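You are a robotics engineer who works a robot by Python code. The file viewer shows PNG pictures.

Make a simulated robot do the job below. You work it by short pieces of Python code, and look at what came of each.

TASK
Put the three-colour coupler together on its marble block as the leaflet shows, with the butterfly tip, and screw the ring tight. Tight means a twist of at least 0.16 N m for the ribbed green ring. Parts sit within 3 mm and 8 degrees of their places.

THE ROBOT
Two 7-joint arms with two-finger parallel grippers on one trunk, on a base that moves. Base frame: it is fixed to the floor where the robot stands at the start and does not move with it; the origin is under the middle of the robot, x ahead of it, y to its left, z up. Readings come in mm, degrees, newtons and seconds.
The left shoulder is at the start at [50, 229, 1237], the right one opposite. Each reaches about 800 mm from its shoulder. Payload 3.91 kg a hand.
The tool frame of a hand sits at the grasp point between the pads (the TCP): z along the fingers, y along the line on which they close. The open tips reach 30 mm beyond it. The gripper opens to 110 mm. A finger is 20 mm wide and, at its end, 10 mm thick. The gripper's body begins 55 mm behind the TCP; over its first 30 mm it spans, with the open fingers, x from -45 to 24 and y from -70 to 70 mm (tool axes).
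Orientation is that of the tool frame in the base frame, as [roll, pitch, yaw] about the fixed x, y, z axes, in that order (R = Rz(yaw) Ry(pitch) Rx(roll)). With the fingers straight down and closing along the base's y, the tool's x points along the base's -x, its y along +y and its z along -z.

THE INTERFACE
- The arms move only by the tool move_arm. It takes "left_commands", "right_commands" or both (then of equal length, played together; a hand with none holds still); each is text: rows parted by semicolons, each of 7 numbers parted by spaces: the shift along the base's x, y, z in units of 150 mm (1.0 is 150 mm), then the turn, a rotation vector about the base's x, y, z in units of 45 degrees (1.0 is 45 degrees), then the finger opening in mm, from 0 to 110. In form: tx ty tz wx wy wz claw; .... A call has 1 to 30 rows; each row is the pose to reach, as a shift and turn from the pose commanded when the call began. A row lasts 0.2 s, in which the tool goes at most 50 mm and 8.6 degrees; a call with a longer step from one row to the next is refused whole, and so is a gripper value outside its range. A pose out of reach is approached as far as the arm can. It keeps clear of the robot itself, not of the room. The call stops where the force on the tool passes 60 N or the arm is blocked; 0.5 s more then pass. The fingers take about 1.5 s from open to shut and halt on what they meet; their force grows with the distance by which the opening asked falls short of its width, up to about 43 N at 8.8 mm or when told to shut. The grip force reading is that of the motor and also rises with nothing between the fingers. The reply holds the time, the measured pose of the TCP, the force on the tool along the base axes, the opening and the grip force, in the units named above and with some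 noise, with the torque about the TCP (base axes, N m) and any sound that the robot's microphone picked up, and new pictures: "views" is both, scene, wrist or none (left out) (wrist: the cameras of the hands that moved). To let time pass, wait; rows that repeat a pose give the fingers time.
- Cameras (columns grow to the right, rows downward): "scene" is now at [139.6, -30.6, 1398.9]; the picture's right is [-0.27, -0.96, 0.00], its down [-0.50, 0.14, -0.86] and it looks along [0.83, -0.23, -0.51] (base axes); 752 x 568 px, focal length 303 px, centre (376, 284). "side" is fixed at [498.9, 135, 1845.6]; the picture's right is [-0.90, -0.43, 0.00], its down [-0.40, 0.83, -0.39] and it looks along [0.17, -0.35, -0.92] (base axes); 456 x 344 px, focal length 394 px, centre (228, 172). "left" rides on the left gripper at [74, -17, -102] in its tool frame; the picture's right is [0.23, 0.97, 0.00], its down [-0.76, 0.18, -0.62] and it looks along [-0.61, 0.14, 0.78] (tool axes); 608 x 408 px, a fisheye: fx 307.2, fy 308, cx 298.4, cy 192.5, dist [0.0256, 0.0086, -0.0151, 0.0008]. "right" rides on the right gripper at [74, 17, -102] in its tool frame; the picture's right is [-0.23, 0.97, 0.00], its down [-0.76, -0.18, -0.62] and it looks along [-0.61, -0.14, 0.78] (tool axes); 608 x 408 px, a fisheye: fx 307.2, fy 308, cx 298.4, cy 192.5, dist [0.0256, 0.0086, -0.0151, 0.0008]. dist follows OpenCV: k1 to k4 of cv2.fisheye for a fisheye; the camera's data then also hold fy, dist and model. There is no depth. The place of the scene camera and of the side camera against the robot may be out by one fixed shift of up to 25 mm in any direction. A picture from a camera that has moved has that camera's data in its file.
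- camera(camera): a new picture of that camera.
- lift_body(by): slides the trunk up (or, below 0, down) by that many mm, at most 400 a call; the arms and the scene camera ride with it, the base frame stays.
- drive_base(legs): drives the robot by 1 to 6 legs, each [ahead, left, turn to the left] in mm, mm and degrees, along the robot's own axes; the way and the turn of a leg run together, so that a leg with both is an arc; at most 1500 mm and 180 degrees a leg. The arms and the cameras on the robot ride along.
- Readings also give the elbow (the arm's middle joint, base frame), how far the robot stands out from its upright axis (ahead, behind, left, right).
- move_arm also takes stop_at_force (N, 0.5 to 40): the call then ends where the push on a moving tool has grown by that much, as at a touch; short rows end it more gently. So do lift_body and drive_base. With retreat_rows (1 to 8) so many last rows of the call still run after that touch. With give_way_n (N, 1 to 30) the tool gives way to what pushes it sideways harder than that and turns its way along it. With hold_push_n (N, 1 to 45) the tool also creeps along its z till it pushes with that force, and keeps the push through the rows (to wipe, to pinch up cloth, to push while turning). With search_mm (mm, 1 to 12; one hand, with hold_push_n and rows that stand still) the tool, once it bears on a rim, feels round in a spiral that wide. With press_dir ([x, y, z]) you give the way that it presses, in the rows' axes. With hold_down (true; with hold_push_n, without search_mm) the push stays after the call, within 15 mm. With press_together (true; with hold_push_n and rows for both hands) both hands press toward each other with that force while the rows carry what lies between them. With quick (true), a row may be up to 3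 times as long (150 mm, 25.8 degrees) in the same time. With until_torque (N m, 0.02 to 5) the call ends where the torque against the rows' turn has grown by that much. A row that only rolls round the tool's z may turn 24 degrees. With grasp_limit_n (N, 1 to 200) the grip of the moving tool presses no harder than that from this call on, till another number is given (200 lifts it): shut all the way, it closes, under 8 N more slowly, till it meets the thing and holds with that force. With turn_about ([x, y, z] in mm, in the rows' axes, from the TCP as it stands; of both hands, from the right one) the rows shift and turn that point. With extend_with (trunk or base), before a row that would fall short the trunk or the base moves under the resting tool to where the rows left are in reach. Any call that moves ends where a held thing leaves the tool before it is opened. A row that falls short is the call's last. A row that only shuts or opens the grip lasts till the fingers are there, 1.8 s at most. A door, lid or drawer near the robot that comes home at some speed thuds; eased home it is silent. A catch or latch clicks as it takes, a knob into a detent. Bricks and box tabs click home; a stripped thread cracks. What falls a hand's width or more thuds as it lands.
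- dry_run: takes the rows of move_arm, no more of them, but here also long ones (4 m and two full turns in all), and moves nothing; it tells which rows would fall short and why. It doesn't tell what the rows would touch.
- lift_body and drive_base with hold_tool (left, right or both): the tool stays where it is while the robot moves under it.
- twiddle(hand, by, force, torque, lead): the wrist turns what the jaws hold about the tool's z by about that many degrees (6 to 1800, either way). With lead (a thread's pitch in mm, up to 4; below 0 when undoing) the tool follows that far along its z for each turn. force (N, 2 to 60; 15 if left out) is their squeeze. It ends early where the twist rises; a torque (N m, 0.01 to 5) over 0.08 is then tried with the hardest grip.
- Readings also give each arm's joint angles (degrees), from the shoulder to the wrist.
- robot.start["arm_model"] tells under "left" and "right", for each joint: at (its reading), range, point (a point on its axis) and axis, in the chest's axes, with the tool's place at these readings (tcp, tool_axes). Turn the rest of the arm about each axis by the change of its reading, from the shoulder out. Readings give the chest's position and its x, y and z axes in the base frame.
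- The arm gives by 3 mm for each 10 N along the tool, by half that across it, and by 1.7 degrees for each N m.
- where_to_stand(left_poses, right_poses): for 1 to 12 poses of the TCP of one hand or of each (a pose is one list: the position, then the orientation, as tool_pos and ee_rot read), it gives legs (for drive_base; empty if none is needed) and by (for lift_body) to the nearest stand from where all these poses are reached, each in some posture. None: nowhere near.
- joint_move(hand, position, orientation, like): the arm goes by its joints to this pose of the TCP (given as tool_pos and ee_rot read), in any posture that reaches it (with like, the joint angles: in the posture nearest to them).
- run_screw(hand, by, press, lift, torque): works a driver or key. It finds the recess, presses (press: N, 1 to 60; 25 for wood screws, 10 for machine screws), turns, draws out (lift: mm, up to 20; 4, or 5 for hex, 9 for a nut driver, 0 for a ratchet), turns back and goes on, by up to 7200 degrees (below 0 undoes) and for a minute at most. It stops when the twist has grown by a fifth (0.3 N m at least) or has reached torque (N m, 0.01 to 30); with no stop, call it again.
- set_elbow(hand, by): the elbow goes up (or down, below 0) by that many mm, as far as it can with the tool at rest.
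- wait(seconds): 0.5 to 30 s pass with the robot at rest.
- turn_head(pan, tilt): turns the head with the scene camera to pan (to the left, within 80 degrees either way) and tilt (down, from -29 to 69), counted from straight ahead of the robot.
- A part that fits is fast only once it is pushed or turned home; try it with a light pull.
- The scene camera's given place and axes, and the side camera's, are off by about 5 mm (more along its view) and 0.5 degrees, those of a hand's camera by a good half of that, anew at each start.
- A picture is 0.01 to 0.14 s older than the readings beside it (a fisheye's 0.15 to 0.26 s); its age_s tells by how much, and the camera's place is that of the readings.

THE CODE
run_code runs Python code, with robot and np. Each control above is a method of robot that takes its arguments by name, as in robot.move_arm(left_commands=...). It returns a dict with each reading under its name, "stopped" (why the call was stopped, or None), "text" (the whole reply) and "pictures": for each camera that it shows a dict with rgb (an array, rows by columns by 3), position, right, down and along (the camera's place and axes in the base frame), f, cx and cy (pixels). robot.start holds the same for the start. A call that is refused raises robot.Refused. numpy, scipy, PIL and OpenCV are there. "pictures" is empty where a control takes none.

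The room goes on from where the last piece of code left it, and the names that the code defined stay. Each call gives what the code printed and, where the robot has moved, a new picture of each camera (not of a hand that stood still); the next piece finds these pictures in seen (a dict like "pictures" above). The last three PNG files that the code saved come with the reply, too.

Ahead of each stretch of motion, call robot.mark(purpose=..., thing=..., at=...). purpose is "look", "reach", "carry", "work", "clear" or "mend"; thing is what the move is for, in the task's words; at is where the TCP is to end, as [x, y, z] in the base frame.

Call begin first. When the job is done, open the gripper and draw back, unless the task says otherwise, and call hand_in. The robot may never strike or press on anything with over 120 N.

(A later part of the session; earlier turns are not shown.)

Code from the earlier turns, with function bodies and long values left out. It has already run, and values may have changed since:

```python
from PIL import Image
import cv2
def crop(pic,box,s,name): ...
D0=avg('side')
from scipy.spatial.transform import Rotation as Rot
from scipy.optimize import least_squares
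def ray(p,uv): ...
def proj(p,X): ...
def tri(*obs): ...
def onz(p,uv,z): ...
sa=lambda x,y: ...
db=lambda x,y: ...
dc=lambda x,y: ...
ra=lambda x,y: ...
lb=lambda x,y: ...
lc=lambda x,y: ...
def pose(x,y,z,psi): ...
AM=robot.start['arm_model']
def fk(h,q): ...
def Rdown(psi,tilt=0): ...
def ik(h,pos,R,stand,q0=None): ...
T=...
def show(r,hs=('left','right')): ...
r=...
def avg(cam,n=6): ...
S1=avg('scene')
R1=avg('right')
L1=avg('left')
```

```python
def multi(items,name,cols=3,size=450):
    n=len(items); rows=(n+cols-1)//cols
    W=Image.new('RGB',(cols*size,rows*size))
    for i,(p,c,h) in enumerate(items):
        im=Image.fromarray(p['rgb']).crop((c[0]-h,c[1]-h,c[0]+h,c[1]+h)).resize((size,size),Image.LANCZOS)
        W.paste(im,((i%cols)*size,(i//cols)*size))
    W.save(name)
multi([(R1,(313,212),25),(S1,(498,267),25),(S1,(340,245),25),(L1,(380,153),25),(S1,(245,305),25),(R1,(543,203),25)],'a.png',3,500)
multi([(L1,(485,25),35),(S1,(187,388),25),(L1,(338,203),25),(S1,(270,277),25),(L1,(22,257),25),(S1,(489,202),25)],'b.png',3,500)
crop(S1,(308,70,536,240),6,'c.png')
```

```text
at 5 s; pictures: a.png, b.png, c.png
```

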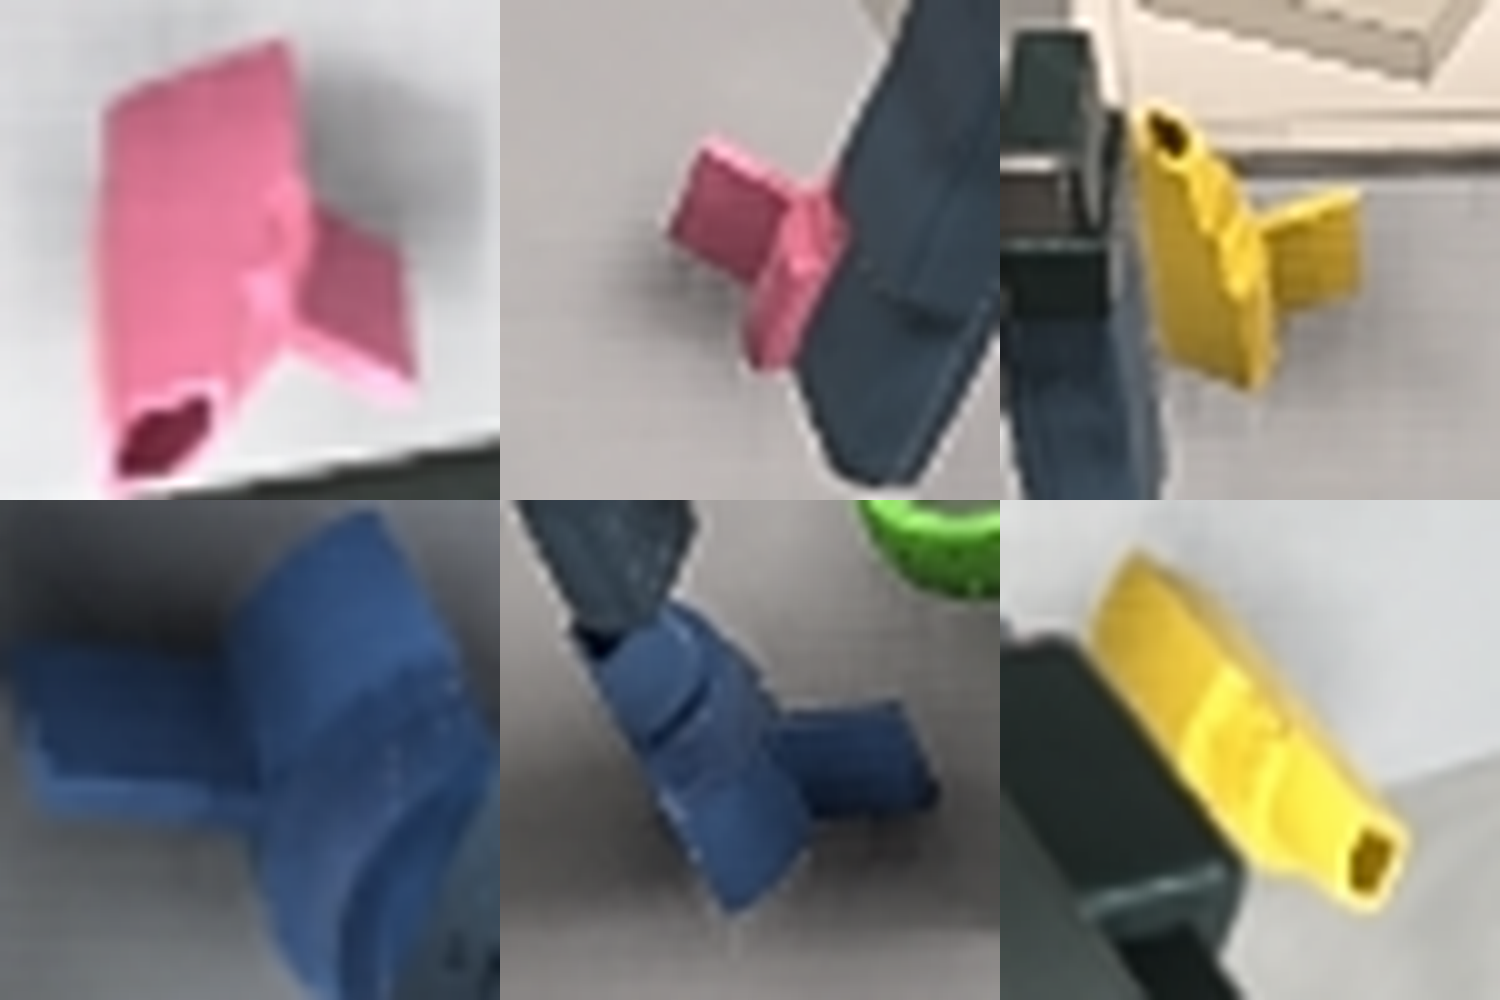

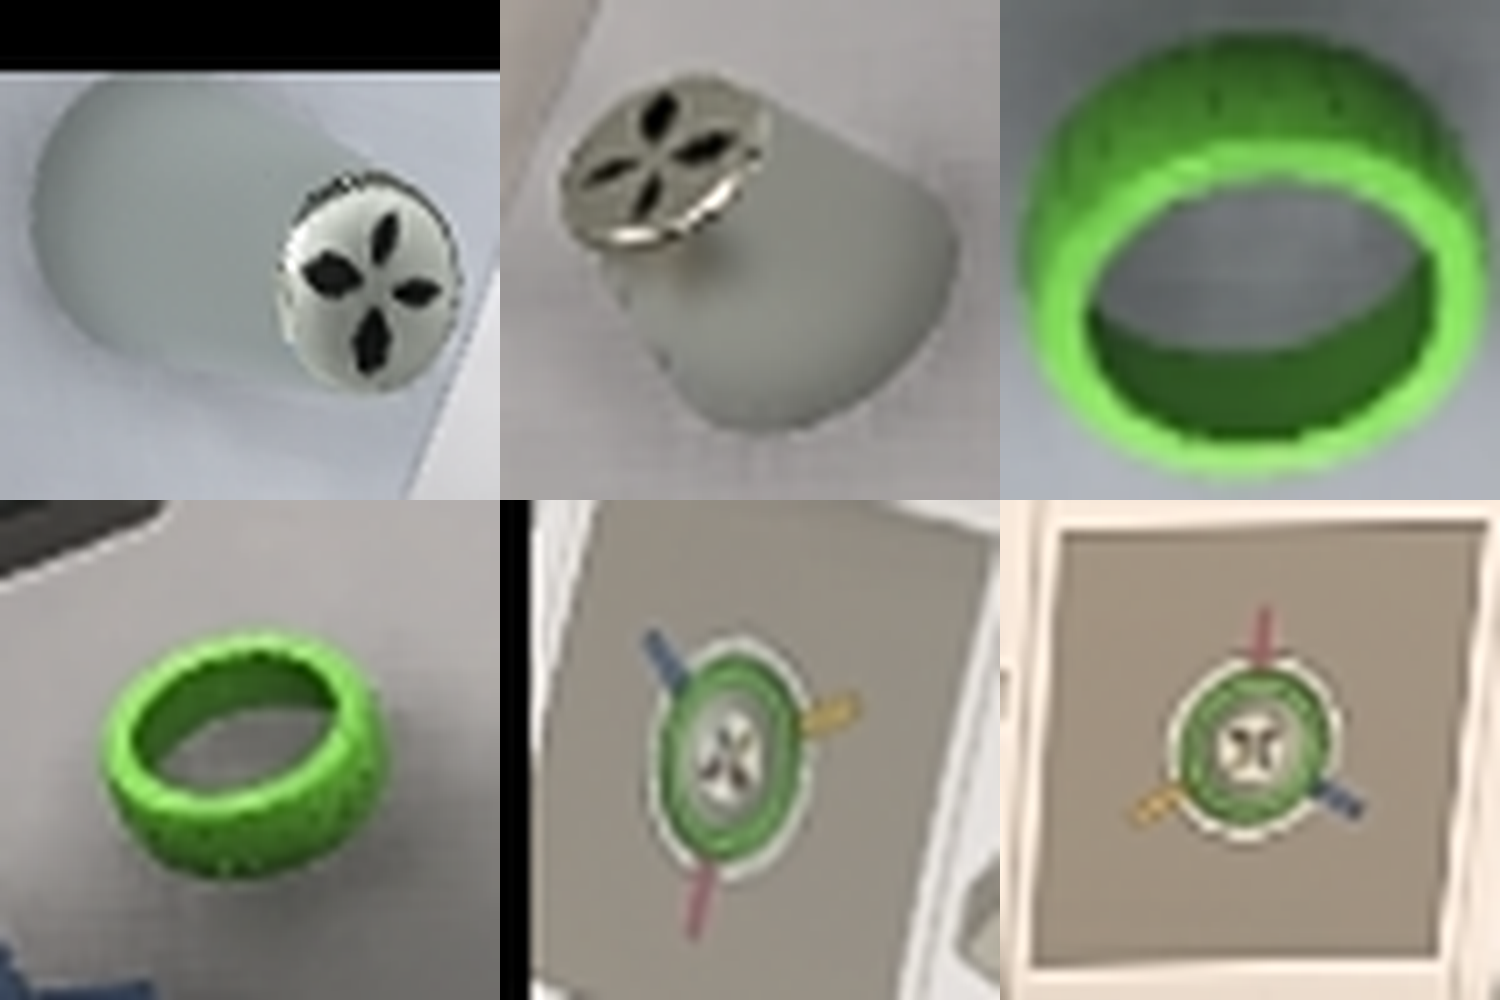

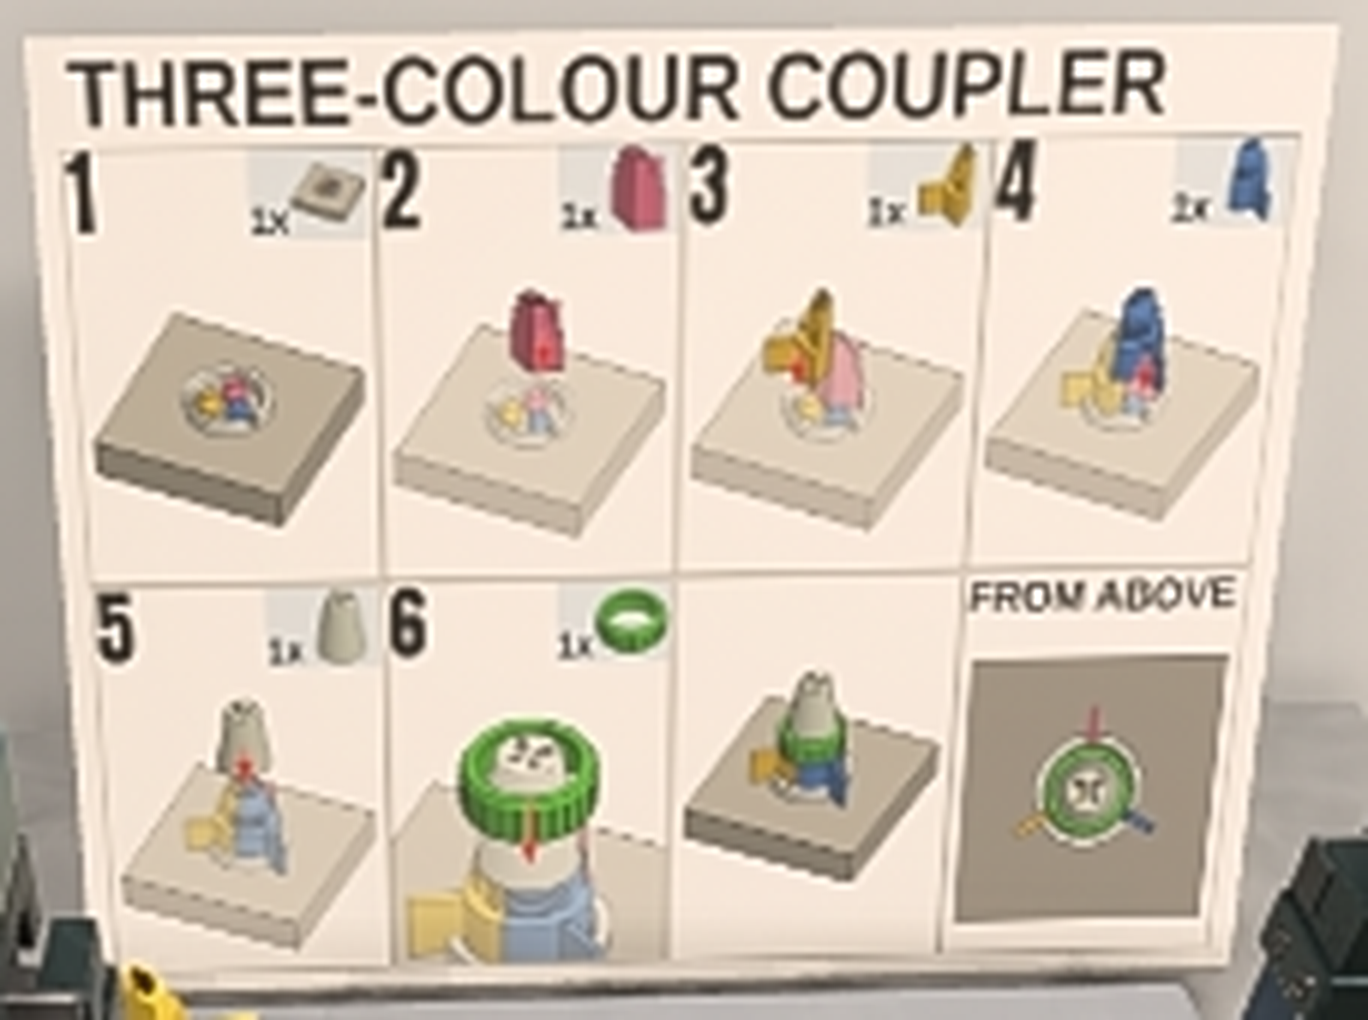

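```python
PR={}  # name -> (prior, sigma)
VAL={}
def par(n,v,s): PR[n]=(v,s); VAL.setdefault(n,v)
for c,(sp,sr) in {'left':(2.5,.35),'right':(2.5,.35),'scene':(5,.6),'side':(5,.6)}.items():
    for i in range(3): par(f'{c}_t{i}',0,sp); par(f'{c}_r{i}',0,sr)
for i in range(3): par(f'sh{i}',[0,20,4][i],15)
for n,v,s in [('bx',644,20),('by',-149,20),('bz',893,20),('bth',-12.5,5),('bh',70,3),('t1',31,5),('t2',63,5),('tw',8,3),('pr',12.6,3),('ph',10,5),('mz',868,10),
 ('R',23,5),('rf',45,5),('ft',2,2),('hf',24,5),('h0',0,4),('H',53,5),('rh',7,3),('ra',0.5,1),
 ('Px',725,20),('Py',-445,20),('Pth',25,10),('Yx',874,20),('Yy',-123,20),('Yth',-78,10),('Bx',768,20),('By',57,20),('Bth',-97,10)]: par(n,v,s)
PICS={}; OBS=[]
def addpic(n,p,sp=.45,sr=.06):
    PICS[n]=p
    if 'cam' not in p: p['cam']={'S':'scene','D':'side','L':'left','R':'right'}[n[0]]
    if p['cam']=='scene': sp=1.5; sr=.1
    for i in range(3): par(f'{n}_t{i}',0,sp); par(f'{n}_r{i}',0,sr)
def cor(n,V=None):
    V=VAL if V is None else V
    p=PICS[n] if isinstance(n,str) else n; c=p['cam']; q=dict(p)
    A=np.array([p['right'],p['down'],p['along']]).T
    t=np.array([V[f'{c}_t{i}'] for i in range(3)]); r=np.array([V[f'{c}_r{i}'] for i in range(3)])
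    if isinstance(n,str): t=t+[V[f'{n}_t{i}'] for i in range(3)]; r=r+[V[f'{n}_r{i}'] for i in range(3)]
    q['position']=p['position']+A@t
    if c in('scene','side'): q['position']=q['position']+[V['sh0'],V['sh1'],V['sh2']]
    A=A@cv2.Rodrigues(np.radians(r).astype(float))[0]; q['right'],q['down'],q['along']=A.T
    return q
def pol(x,y,th,a,b,z):
    c,s=np.cos(np.radians(th)),np.sin(np.radians(th)); return np.array([x+a*c-b*s,y+a*s+b*c,z])
CA={'P':0,'Y':120,'B':240}
def pt(k,V=None):
    V=VAL if V is None else V
    if callable(k): return k(V)
    t=k[0]
    if t=='cor': return pol(V['bx'],V['by'],V['bth'],k[1]*V['bh'],k[2]*V['bh'],V['bz'])
    if t=='corb': return pol(V['bx'],V['by'],V['bth'],k[1]*V['bh'],k[2]*V['bh'],V['mz'])
    if t=='peg': return pol(V['bx'],V['by'],V['bth']+CA[k[1]],V['pr'],0,V['bz']+V['ph'])
    if t in('t1','t2'): return pol(V['bx'],V['by'],V['bth']+CA[k[1]],V[t],k[2]*V['tw'],V['bz']+.2)
    if t=='free': return np.array([V[k[1]+a] for a in 'xyz'])
    c=k[1]; o=(V[c+'x'],V[c+'y'],V[c+'th']); z=V.get(c+'z',V['mz'])
    if t=='apex': return pol(*o,V['ra'],0,z)
    if t=='apext': return pol(*o,V['ra'],0,z+V['H'])
    if t=='hole': return pol(*o,V['rh'],0,z+V['H'])
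    if t=='sc': return pol(*o,V['R']*.5+.4,k[2]*(V['R']*.866-.25),z)
    if t=='ft': return pol(*o,V['rf'],k[2]*V['ft'],z+V['hf'])
    if t=='fb': return pol(*o,V['rf'],k[2]*V['ft'],z+V['h0'])
def ob(n,org,s,lst,sig=.4):
    for k,x,y in lst: OBS.append((n,k,np.array([org[0]+x/s,org[1]+y/s]),sig))
EXTRA=[]
def solve(verbose=True,thr=1.0):
    names=list(PR); mu=np.array([PR[n][0] for n in names],float); sg=np.array([PR[n][1] for n in names],float)
    by={}
    for o in OBS: by.setdefault(o[0],[]).append(o)
    def res(V):
        out=[]
        for n,l in by.items():
            out.append(((proj(cor(n,V),np.array([pt(o[1],V) for o in l]))-np.array([o[2] for o in l]))/np.array([o[3] for o in l])[:,None]).ravel())
        for e in EXTRA: out.append(np.atleast_1d(e(V)))
        return np.concatenate(out)
    f=lambda x: np.r_[res(dict(zip(names,mu+x*sg))),x]
    r=least_squares(f,(np.array([VAL[n] for n in names])-mu)/sg,max_nfev=8)
    VAL.update(zip(names,mu+r.x*sg)); global SD; SD=dict(zip(names,np.sqrt(np.diag(np.linalg.inv(r.jac.T@r.jac)))*sg))
    if verbose:
        print('rms',np.sqrt(np.mean(res(VAL)**2)))
        for o in OBS:
            e=proj(cor(o[0]),pt(o[1]))-o[2]
            if np.abs(e).max()>thr: print('  big',o[0],o[1],e)
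        print(', '.join(f'{n}={VAL[n]:.2f}({SD[n]:.2f})' for n in names if n.split('_')[0] not in PICS))
for n in ['S0','D0','R0','L0','S1','R1','L1']: addpic(n,globals()[n])
ob('L1',(70,0),7,[(('peg','B'),451,196),(('peg','Y'),636,205),(('peg','P'),541,367),(('t2','P',-1),523,753),(('t2','P',1),644,764),(('t1','Y',1),790,50),(('t1','Y',-1),853,184),(('t2','Y',-1),1122,60),(('t2','B',1),139,33),(('cor',1,-1),123,757),(('cor',1,1),1143,884)])
ob('R1',(450,0),8,[(('peg','B'),612,374),(('peg','Y'),742,365),(('peg','P'),672,514),(('t2','P',-1),553,859),(('t2','P',1),645,846),(('t2','B',-1),287,106),(('t2','B',1),239,227),(('t1','B',-1),481,221),(('t1','B',1),434,345),(('t2','Y',1),917,94),(('t2','Y',-1),956,200),(('t1','Y',1),779,207),(('cor',1,-1),158,970),(('cor',1,1),947,836),(('corb',1,-1),85,908)])
ob('S1',(310,290),9,[(('peg','P'),544,337),(('peg','Y'),479,429),(('peg','B'),613,425),(('t2','P',1),496,135),(('t2','P',-1),585,133),(('t2','Y',-1),185,572),(('t2','Y',1),231,653),(('t1','Y',-1),358,482),(('t1','Y',1),404,552),(('t1','B',1),735,467),(('t1','B',-1),694,544),(('t2','B',1),910,545),(('t2','B',-1),871,627),(('cor',1,1),157,119),(('cor',1,-1),909,97),(('cor',-1,-1),1027,820),(('cor',-1,1),88,856),(('corb',-1,1),108,915),(('corb',-1,-1),1006,882)])
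ob('S0',(235,280),7,[(('cor',1,1),777,397),(('cor',1,-1),1163,381),(('cor',-1,-1),1221,684),(('cor',-1,1),762,706),(('peg','P'),979,482),(('peg','Y'),949,521),(('peg','B'),1016,519),(('hole','Y'),787,107),(('hole','B'),346,343),(('ft','B',0),468,395),(('ft','Y',0),872,143),(('sc','B',-1),381,493),(('sc','Y',-1),822,237)])
ob('D0',(180,75),8,[(('cor',1,1),78,993),(('cor',1,-1),349,677),(('cor',-1,-1),693,922),(('cor',-1,1),424,1257),(('peg','P'),354,922),(('peg','Y'),381,980),(('peg','B'),423,929),(('hole','P'),520,122),(('ft','P',0),412,170)])
ob('D0',(115,140),8,[(('hole','Y'),236,169),(('hole','B'),245,808),(('ft','B',0),335,730),(('ft','Y',0),286,109),(('sc','Y',-1),327,238),(('sc','B',-1),338,868)])
ob('R0',(310,165),9,[(('cor',-1,-1),150,215),(('cor',-1,1),1000,211),(('corb',-1,-1),152,141),(('corb',-1,1),958,138),(('t2','B',-1),276,393),(('t2','B',1),224,444),(('t1','B',-1),418,452),(('t1','B',1),368,505)])
ob('L0',(0,130),9,[(('cor',-1,-1),362,153),(('corb',-1,-1),442,90),(('t2','B',-1),455,350),(('t2','B',1),428,400),(('t1','B',-1),584,470),(('t1','B',1),553,515),(('cor',1,-1),432,738)])
ob('R1',(288,187),10,[(('apex','P'),105,112),(('sc','P',1),288,35),(('hole','P'),165,435),(('ft','P',1),418,382),(('ft','P',-1),400,405),(('fb','P',1),400,250)],.5)
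ob('S1',(473,242),10,[(('ft','P',1),204,148),(('ft','P',-1),216,134),(('fb','P',1),168,236),(('sc','P',1),275,372)],.5)
ob('S1',(315,220),10,[(('hole','Y'),167,134),(('apex','Y'),175,362),(('sc','Y',-1),255,392),(('ft','Y',-1),360,200),(('fb','Y',-1),361,293)],.5)
ob('L1',(355,128),10,[(('sc','B',-1),378,10),(('fb','B',-1),8,150),(('ft','B',-1),42,275),(('ft','B',1),50,312)],.6)
ob('S1',(220,280),10,[(('sc','B',-1),230,415),(('ft','B',1),397,202),(('fb','B',-1),437,308)],.6)
ob('R1',(518,178),10,[(('hole','Y'),372,365),(('sc','Y',-1),137,48)],.5)
import time; t=time.time(); solve(); print(time.time()-t)
print('leaflet',tri((cor('S1'),(323,238)),(cor('D0'),(123,163))),tri((cor('S1'),(312,76)),(cor('D0'),(43,76))),tri((cor('S1'),(513,231)),(cor('D0'),(219,63))))
```

```text
rms 0.8990286782470289
  big R1 ('t1', 'Y', 1) [-1.06  0.57]
  big R0 ('cor', -1, -1) [1.15 1.41]
  big R0 ('t2', 'B', -1) [-0.59 -1.51]
  big S1 ('apex', 'Y') [-0.88 -1.07]
left_t0=1.80(1.94), left_r0=0.17(0.19), left_t1=1.48(1.88), left_r1=-0.13(0.13), left_t2=-0.84(1.83), left_r2=-0.02(0.14), right_t0=-1.50(1.72), right_r0=-0.05(0.15), right_t1=0.04(1.79), right_r1=0.17(0.14), right_t2=2.17(1.72), right_r2=-0.14(0.15), scene_t0=2.35(4.03), scene_r0=0.48(0.17), scene_t1=-1.45(3.85), scene_r1=-0.24(0.17), scene_t2=-1.74(3.50), scene_r2=0.13(0.15), side_t0=-1.19(4.31), side_r0=0.02(0.27), side_t1=3.29(4.20), side_r1=0.28(0.29), side_t2=2.96(3.75), side_r2=-0.09(0.19), sh0=4.41(4.36), sh1=17.25(4.55), sh2=-6.83(4.06), bx=642.71(1.86), by=-149.25(1.80), bz=896.47(1.95), bth=-12.23(0.15), bh=69.41(0.23), t1=31.23(0.19), t2=62.11(0.23), tw=7.96(0.09), pr=12.24(0.14), ph=9.80(0.26), mz=873.53(2.01), R=23.40(0.59), rf=44.28(0.53), ft=1.77(0.27), hf=23.30(0.70), h0=-0.27(0.85), H=51.65(0.62), rh=7.79(0.53), ra=1.12(0.57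), Px=719.29(1.97), Py=-437.89(1.90), Pth=28.02(0.99), Yx=865.01(2.39), Yy=-121.32(2.12), Yth=-76.93(1.33), Bx=762.21(2.37), By=54.61(2.29), Bth=-95.99(1.28)
0.46777915954589844
leaflet (array([ 940.89, -116.13,  861.88]), array([3.06, 3.06])) (array([1086.71, -147.59, 1127.04]), array([0.58, 0.58])) (array([ 853.59, -528.  ,  863.15]), array([0.71, 0.71]))
at 5 s; pictures: none, as the robot has not moved
```

```python
from math import comb
def Rof(e): return Rot.from_euler('xyz',e,degrees=True)
CMD={'left':dict(p=np.array([691.9,-42.3,1018.4]),psi=-14.3,g=110.),'right':dict(p=np.array([580.6,-366.5,1052.7]),psi=-14.5,g=110.)}
LAST=r; LOG=[]
def bez(P,s):
    n=len(P)-1; return sum(comb(n,i)*((1-s)**(n-i)*s**i)[:,None]*P[i] for i in range(n+1))
def trap(t,a=.25):
    t=np.clip(t,0,1); v=1/(1-a)
    return np.where(t<a,v*t*t/(2*a),np.where(t>1-a,1-v*(1-t)**2/(2*a),v*(t-a/2)))
def plan(h,sp,n):
    c=CMD[h]; t=np.arange(1,n+1)/n
    P=[c['p']]+[np.array(x,float) for x in sp.get('via',[])]+[np.array(sp.get('to',c['p']),float)]
    ss=np.linspace(0,1,400); B=bez(P,ss); L=np.r_[0,np.cumsum(np.linalg.norm(np.diff(B,axis=0),axis=1))]+ss*1e-6
    w=lambda k,d=(0,1):(t-sp.get(k,d)[0])/(sp.get(k,d)[1]-sp.get(k,d)[0])
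    pos=bez(P,np.interp(trap(w('pw'),.35)*L[-1],L,ss))
    dpsi=(sp.get('psi',c['psi'])-c['psi'])*trap(w('rw'),.12)
    g=np.where(t>=sp.get('gat',0),sp.get('g',c['g']),c['g'])
    rv=np.zeros((n,3)); rv[:,2]=dpsi
    if 'tilt' in sp:
        for i in range(n):
            v=(Rot.from_rotvec(np.array(sp['tilt'])*trap(t[i]),degrees=True)*Rot.from_rotvec(rv[i],degrees=True)).as_rotvec(degrees=True)
            if v[2]*rv[i,2]<0 and abs(rv[i,2])>90: v=v*(1-360/np.linalg.norm(v))
            rv[i]=v
    return pos-c['p'],rv,g
def rowtxt(d,rv,g): return '; '.join(' '.join(f'{x:.5f}' for x in np.r_[a/150,b/45])+f' {c:.1f}' for a,b,c in zip(d,rv,g))
def psiof(r,h): return (r[h+'_ee_rot'][2]-180-CMD[h]['psi']+180)%360-180+CMD[h]['psi']
def go(n=None,vmax=42,dry=False,left=None,right=None,**kw):
    global LAST
    S={h:s for h,s in(('left',left),('right',right)) if s is not None}
    for m in range(n or 3,31):
        pl={h:plan(h,s,m) for h,s in S.items()}
        if all(np.linalg.norm(np.diff(np.r_[[[0,0,0]],d],axis=0),axis=1).max()<=vmax and np.linalg.norm(np.diff(np.r_[[[0,0,0]],rv],axis=0),axis=1).max()<=8.5 for d,rv,g in pl.values()): break
    else: raise Exception('too long')
    a={h+'_commands':rowtxt(*pl[h]) for h in S}
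    if dry:
        print(m,'rows',robot.dry_run(**a)['text']); return pl
    r=robot.move_arm(**a,**kw); LAST=r
    for h in S:
        if r['stopped'] or 'hold_push_n' in kw or 'give_way_n' in kw:
            CMD[h].update(p=np.array(r[h+'_tool_pos'],float),psi=psiof(r,h),g=pl[h][2][-1])
        else: CMD[h].update(p=CMD[h]['p']+pl[h][0][-1],psi=S[h].get('psi',CMD[h]['psi']),g=pl[h][2][-1])
        print(h,'cmd',CMD[h]['p'],round(CMD[h]['psi'],2),'err',np.array(r[h+'_tool_pos'])-CMD[h]['p'],round(psiof(r,h)-CMD[h]['psi'],2))
    show(r,list(S)); LOG.append(({h:dict(CMD[h]) for h in CMD},{k:v for k,v in r.items() if k!='pictures'}))
    return r
G=pol(VAL['Px'],VAL['Py'],VAL['Pth'],37,0,955)
A=dict(right=dict(to=G,via=[G+[0,0,85]],psi=VAL['Pth']-180,g=44,rw=(0,.88)),left=dict(to=[800,70,1025],psi=45))
go(dry=True,**A)
```

```text
21 rows every row is in reach
at 5 s; pictures: scene, side
```

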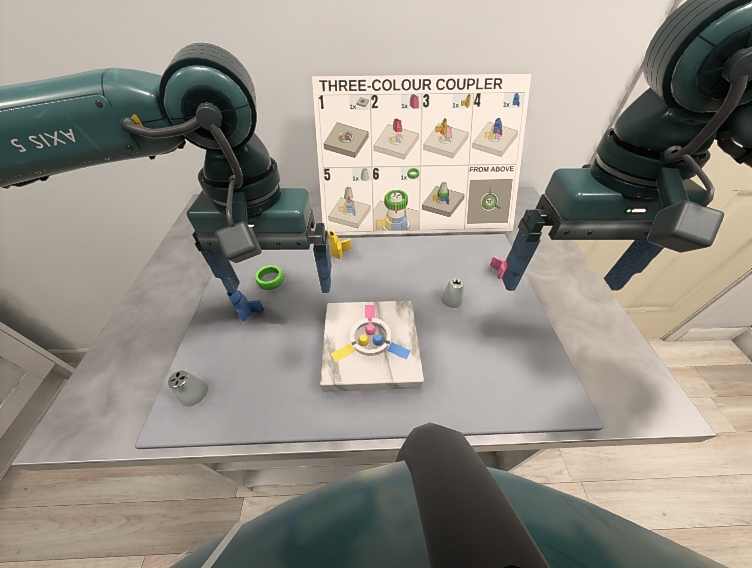

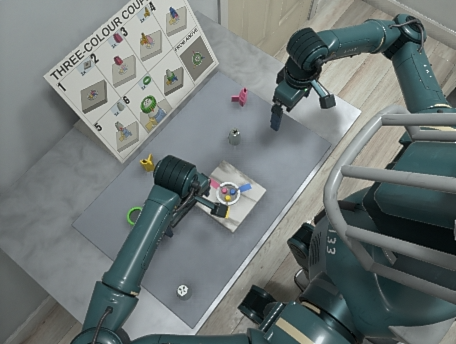

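```python
robot.mark(purpose='reach',thing='pink coupler part',at=[float(G[0]),float(G[1]),914])
r=go(**A)
R2=avg('right'); L2=avg('left'); S2=avg('scene'); D2=avg('side')
for n in ['R2','L2','S2']: addpic(n,globals()[n])
print(proj(cor('R2'),pt(('ft','P',0))),proj(cor('R2'),pt(('hole','P'))))
crop(R2,(220,50,380,220),7,'a.png')
```

```text
left cmd [ 800.   70. 1025.] 45 err [ 1.2 -0.7 -0.7] 0.0
right cmd [ 751.95 -420.51  955.  ] -151.98 err [-1.15 -0.69 -0.2 ] -0.02
t 9.4 stopped: None
left [801.2, 69.3, 1024.3] [-180.0, -0.2, -135.0] F [-0.1, 0.0, 0.1] T [0.01, 0.0, 0.02] w 110.3 0.0 q [96.5, 54.9, -88.0, 99.1, -85.0, 96.6, -76.2]
right [750.8, -421.2, 954.8] [-179.9, 0.1, 28.0] F [1.0, -0.4, 0.3] T [0.03, -0.01, -0.01] w 44.4 0.1 q [85.7, 36.6, -85.1, 79.1, -93.6, 91.7, -0.1]
  | left joints allow a turn about the tool's z of: [90.0, -250.0]
  | right joints allow a turn about the tool's z of: [170.0, -170.0]
  | chest position: [275.8, -80.9, 1155.1]
[298.3 108.5] [313.37 191.09]
at 9 s; pictures: scene, right, left, side, a.png
```

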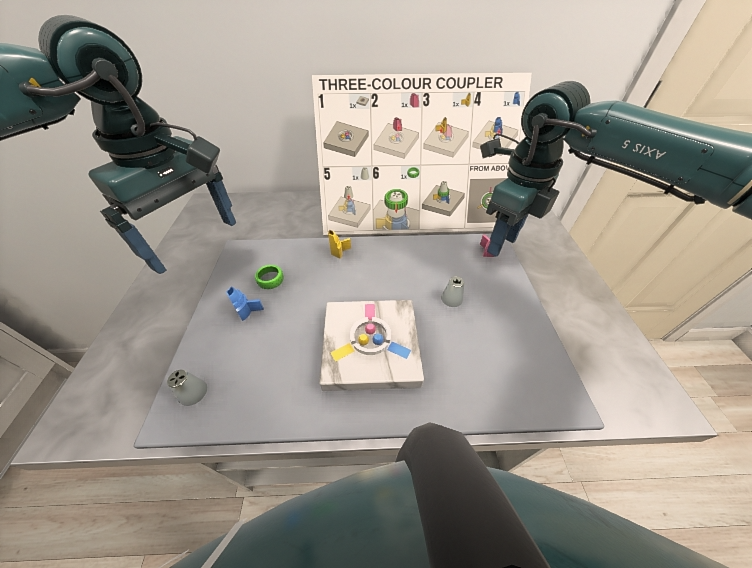

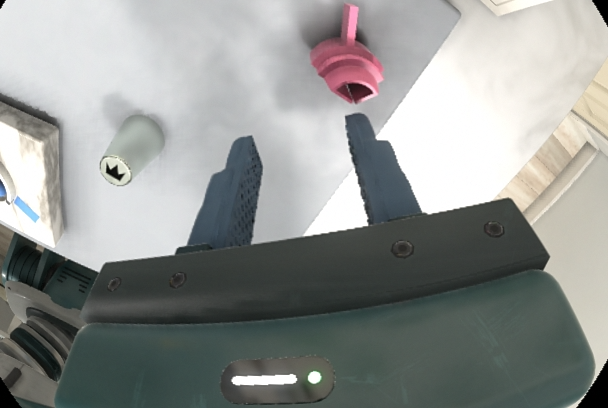

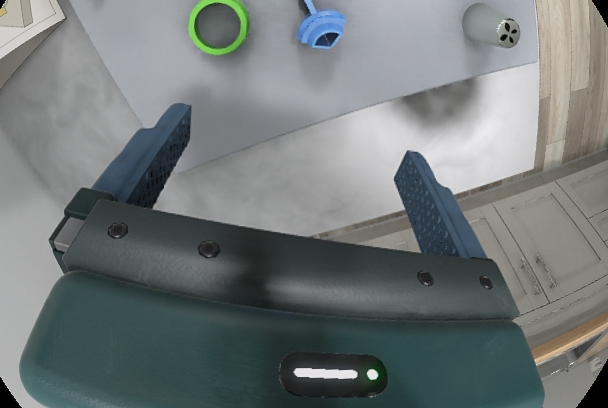

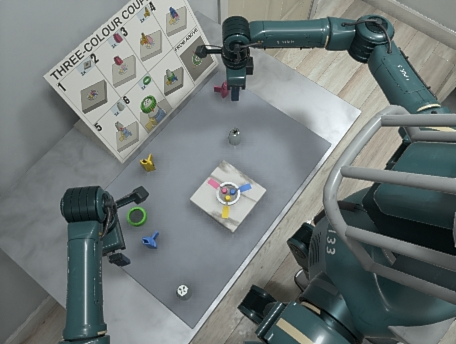

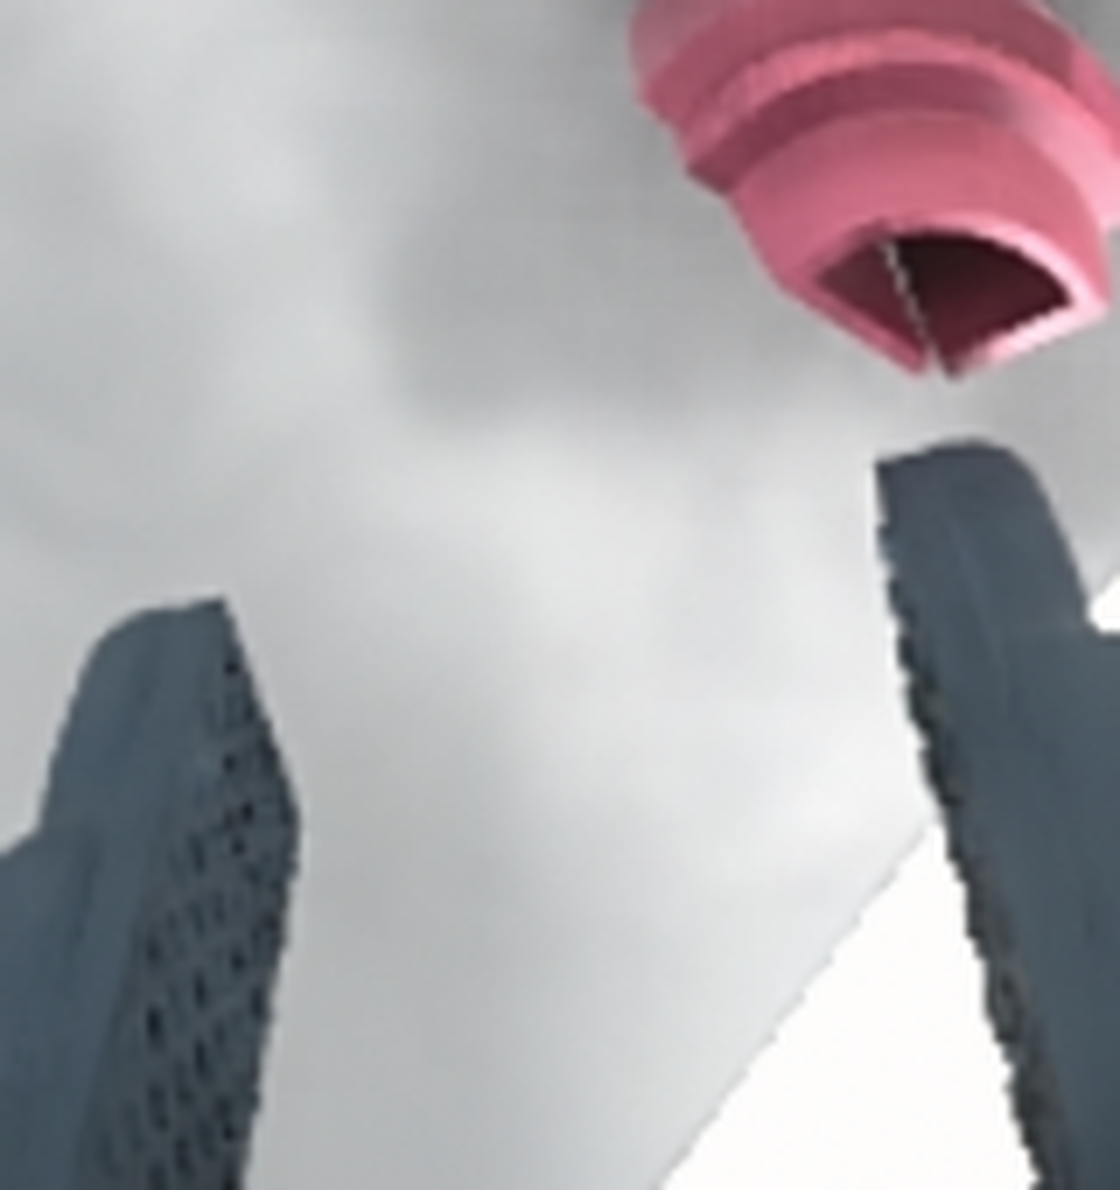

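```python
crop(R2,(295,0,400,115),10,'a.png')
W=np.concatenate([D0['rgb'][60:320,110:290],D2['rgb'][60:320,110:290]],1); crop(W,(0,0,360,260),4,'b.png')
multi([(L2,(219,30),35),(L2,(321,30),35),(L2,(492,30),35),(S2,(245,305),25),(S2,(340,245),25),(R2,(130,150),50)],'c.png',3,500)
print(r['text'])
```

```text
t: 9.4
left_tool_pos: [801.2, 69.3, 1024.3]
left_ee_rot: [-180.0, -0.2, -135.0]
left_ft_force: [-0.1, 0.0, 0.1]
left_torque: [0.01, 0.0, 0.02]
left_grip_width: 110.3
left_grasp_force: 0.0
left_joint angles: [96.5, 54.9, -88.0, 99.1, -85.0, 96.6, -76.2]
left_elbow: [627.0, 316.0, 1177.8]
right_tool_pos: [750.8, -421.2, 954.8]
right_ee_rot: [-179.9, 0.1, 28.0]
right_ft_force: [1.0, -0.4, 0.3]
right_torque: [0.03, -0.01, -0.01]
right_grip_width: 44.4
right_grasp_force: 0.1
right_joint angles: [85.7, 36.6, -85.1, 79.1, -93.6, 91.7, -0.1]
right_elbow: [478.8, -545.5, 1136.4]
left joints allow a turn about the tool's z of: [90.0, -250.0]
right joints allow a turn about the tool's z of: [170.0, -170.0]
trunk travel left (down, up): [-377.0, 126.0]
robot x, y, heading: [274.7, -81.1, -14.2]
stands out: [637.0, 295.0, 534.0, 463.0]
chest position: [275.8, -80.9, 1155.1]
chest axes: [[0.9684, -0.2493, 0.0], [0.2493, 0.9684, 0.0], [0.0, 0.0, 1.0]]
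head pan, tilt: [-0.1, 48.1]
at 9 s; pictures: a.png, b.png, c.png
```

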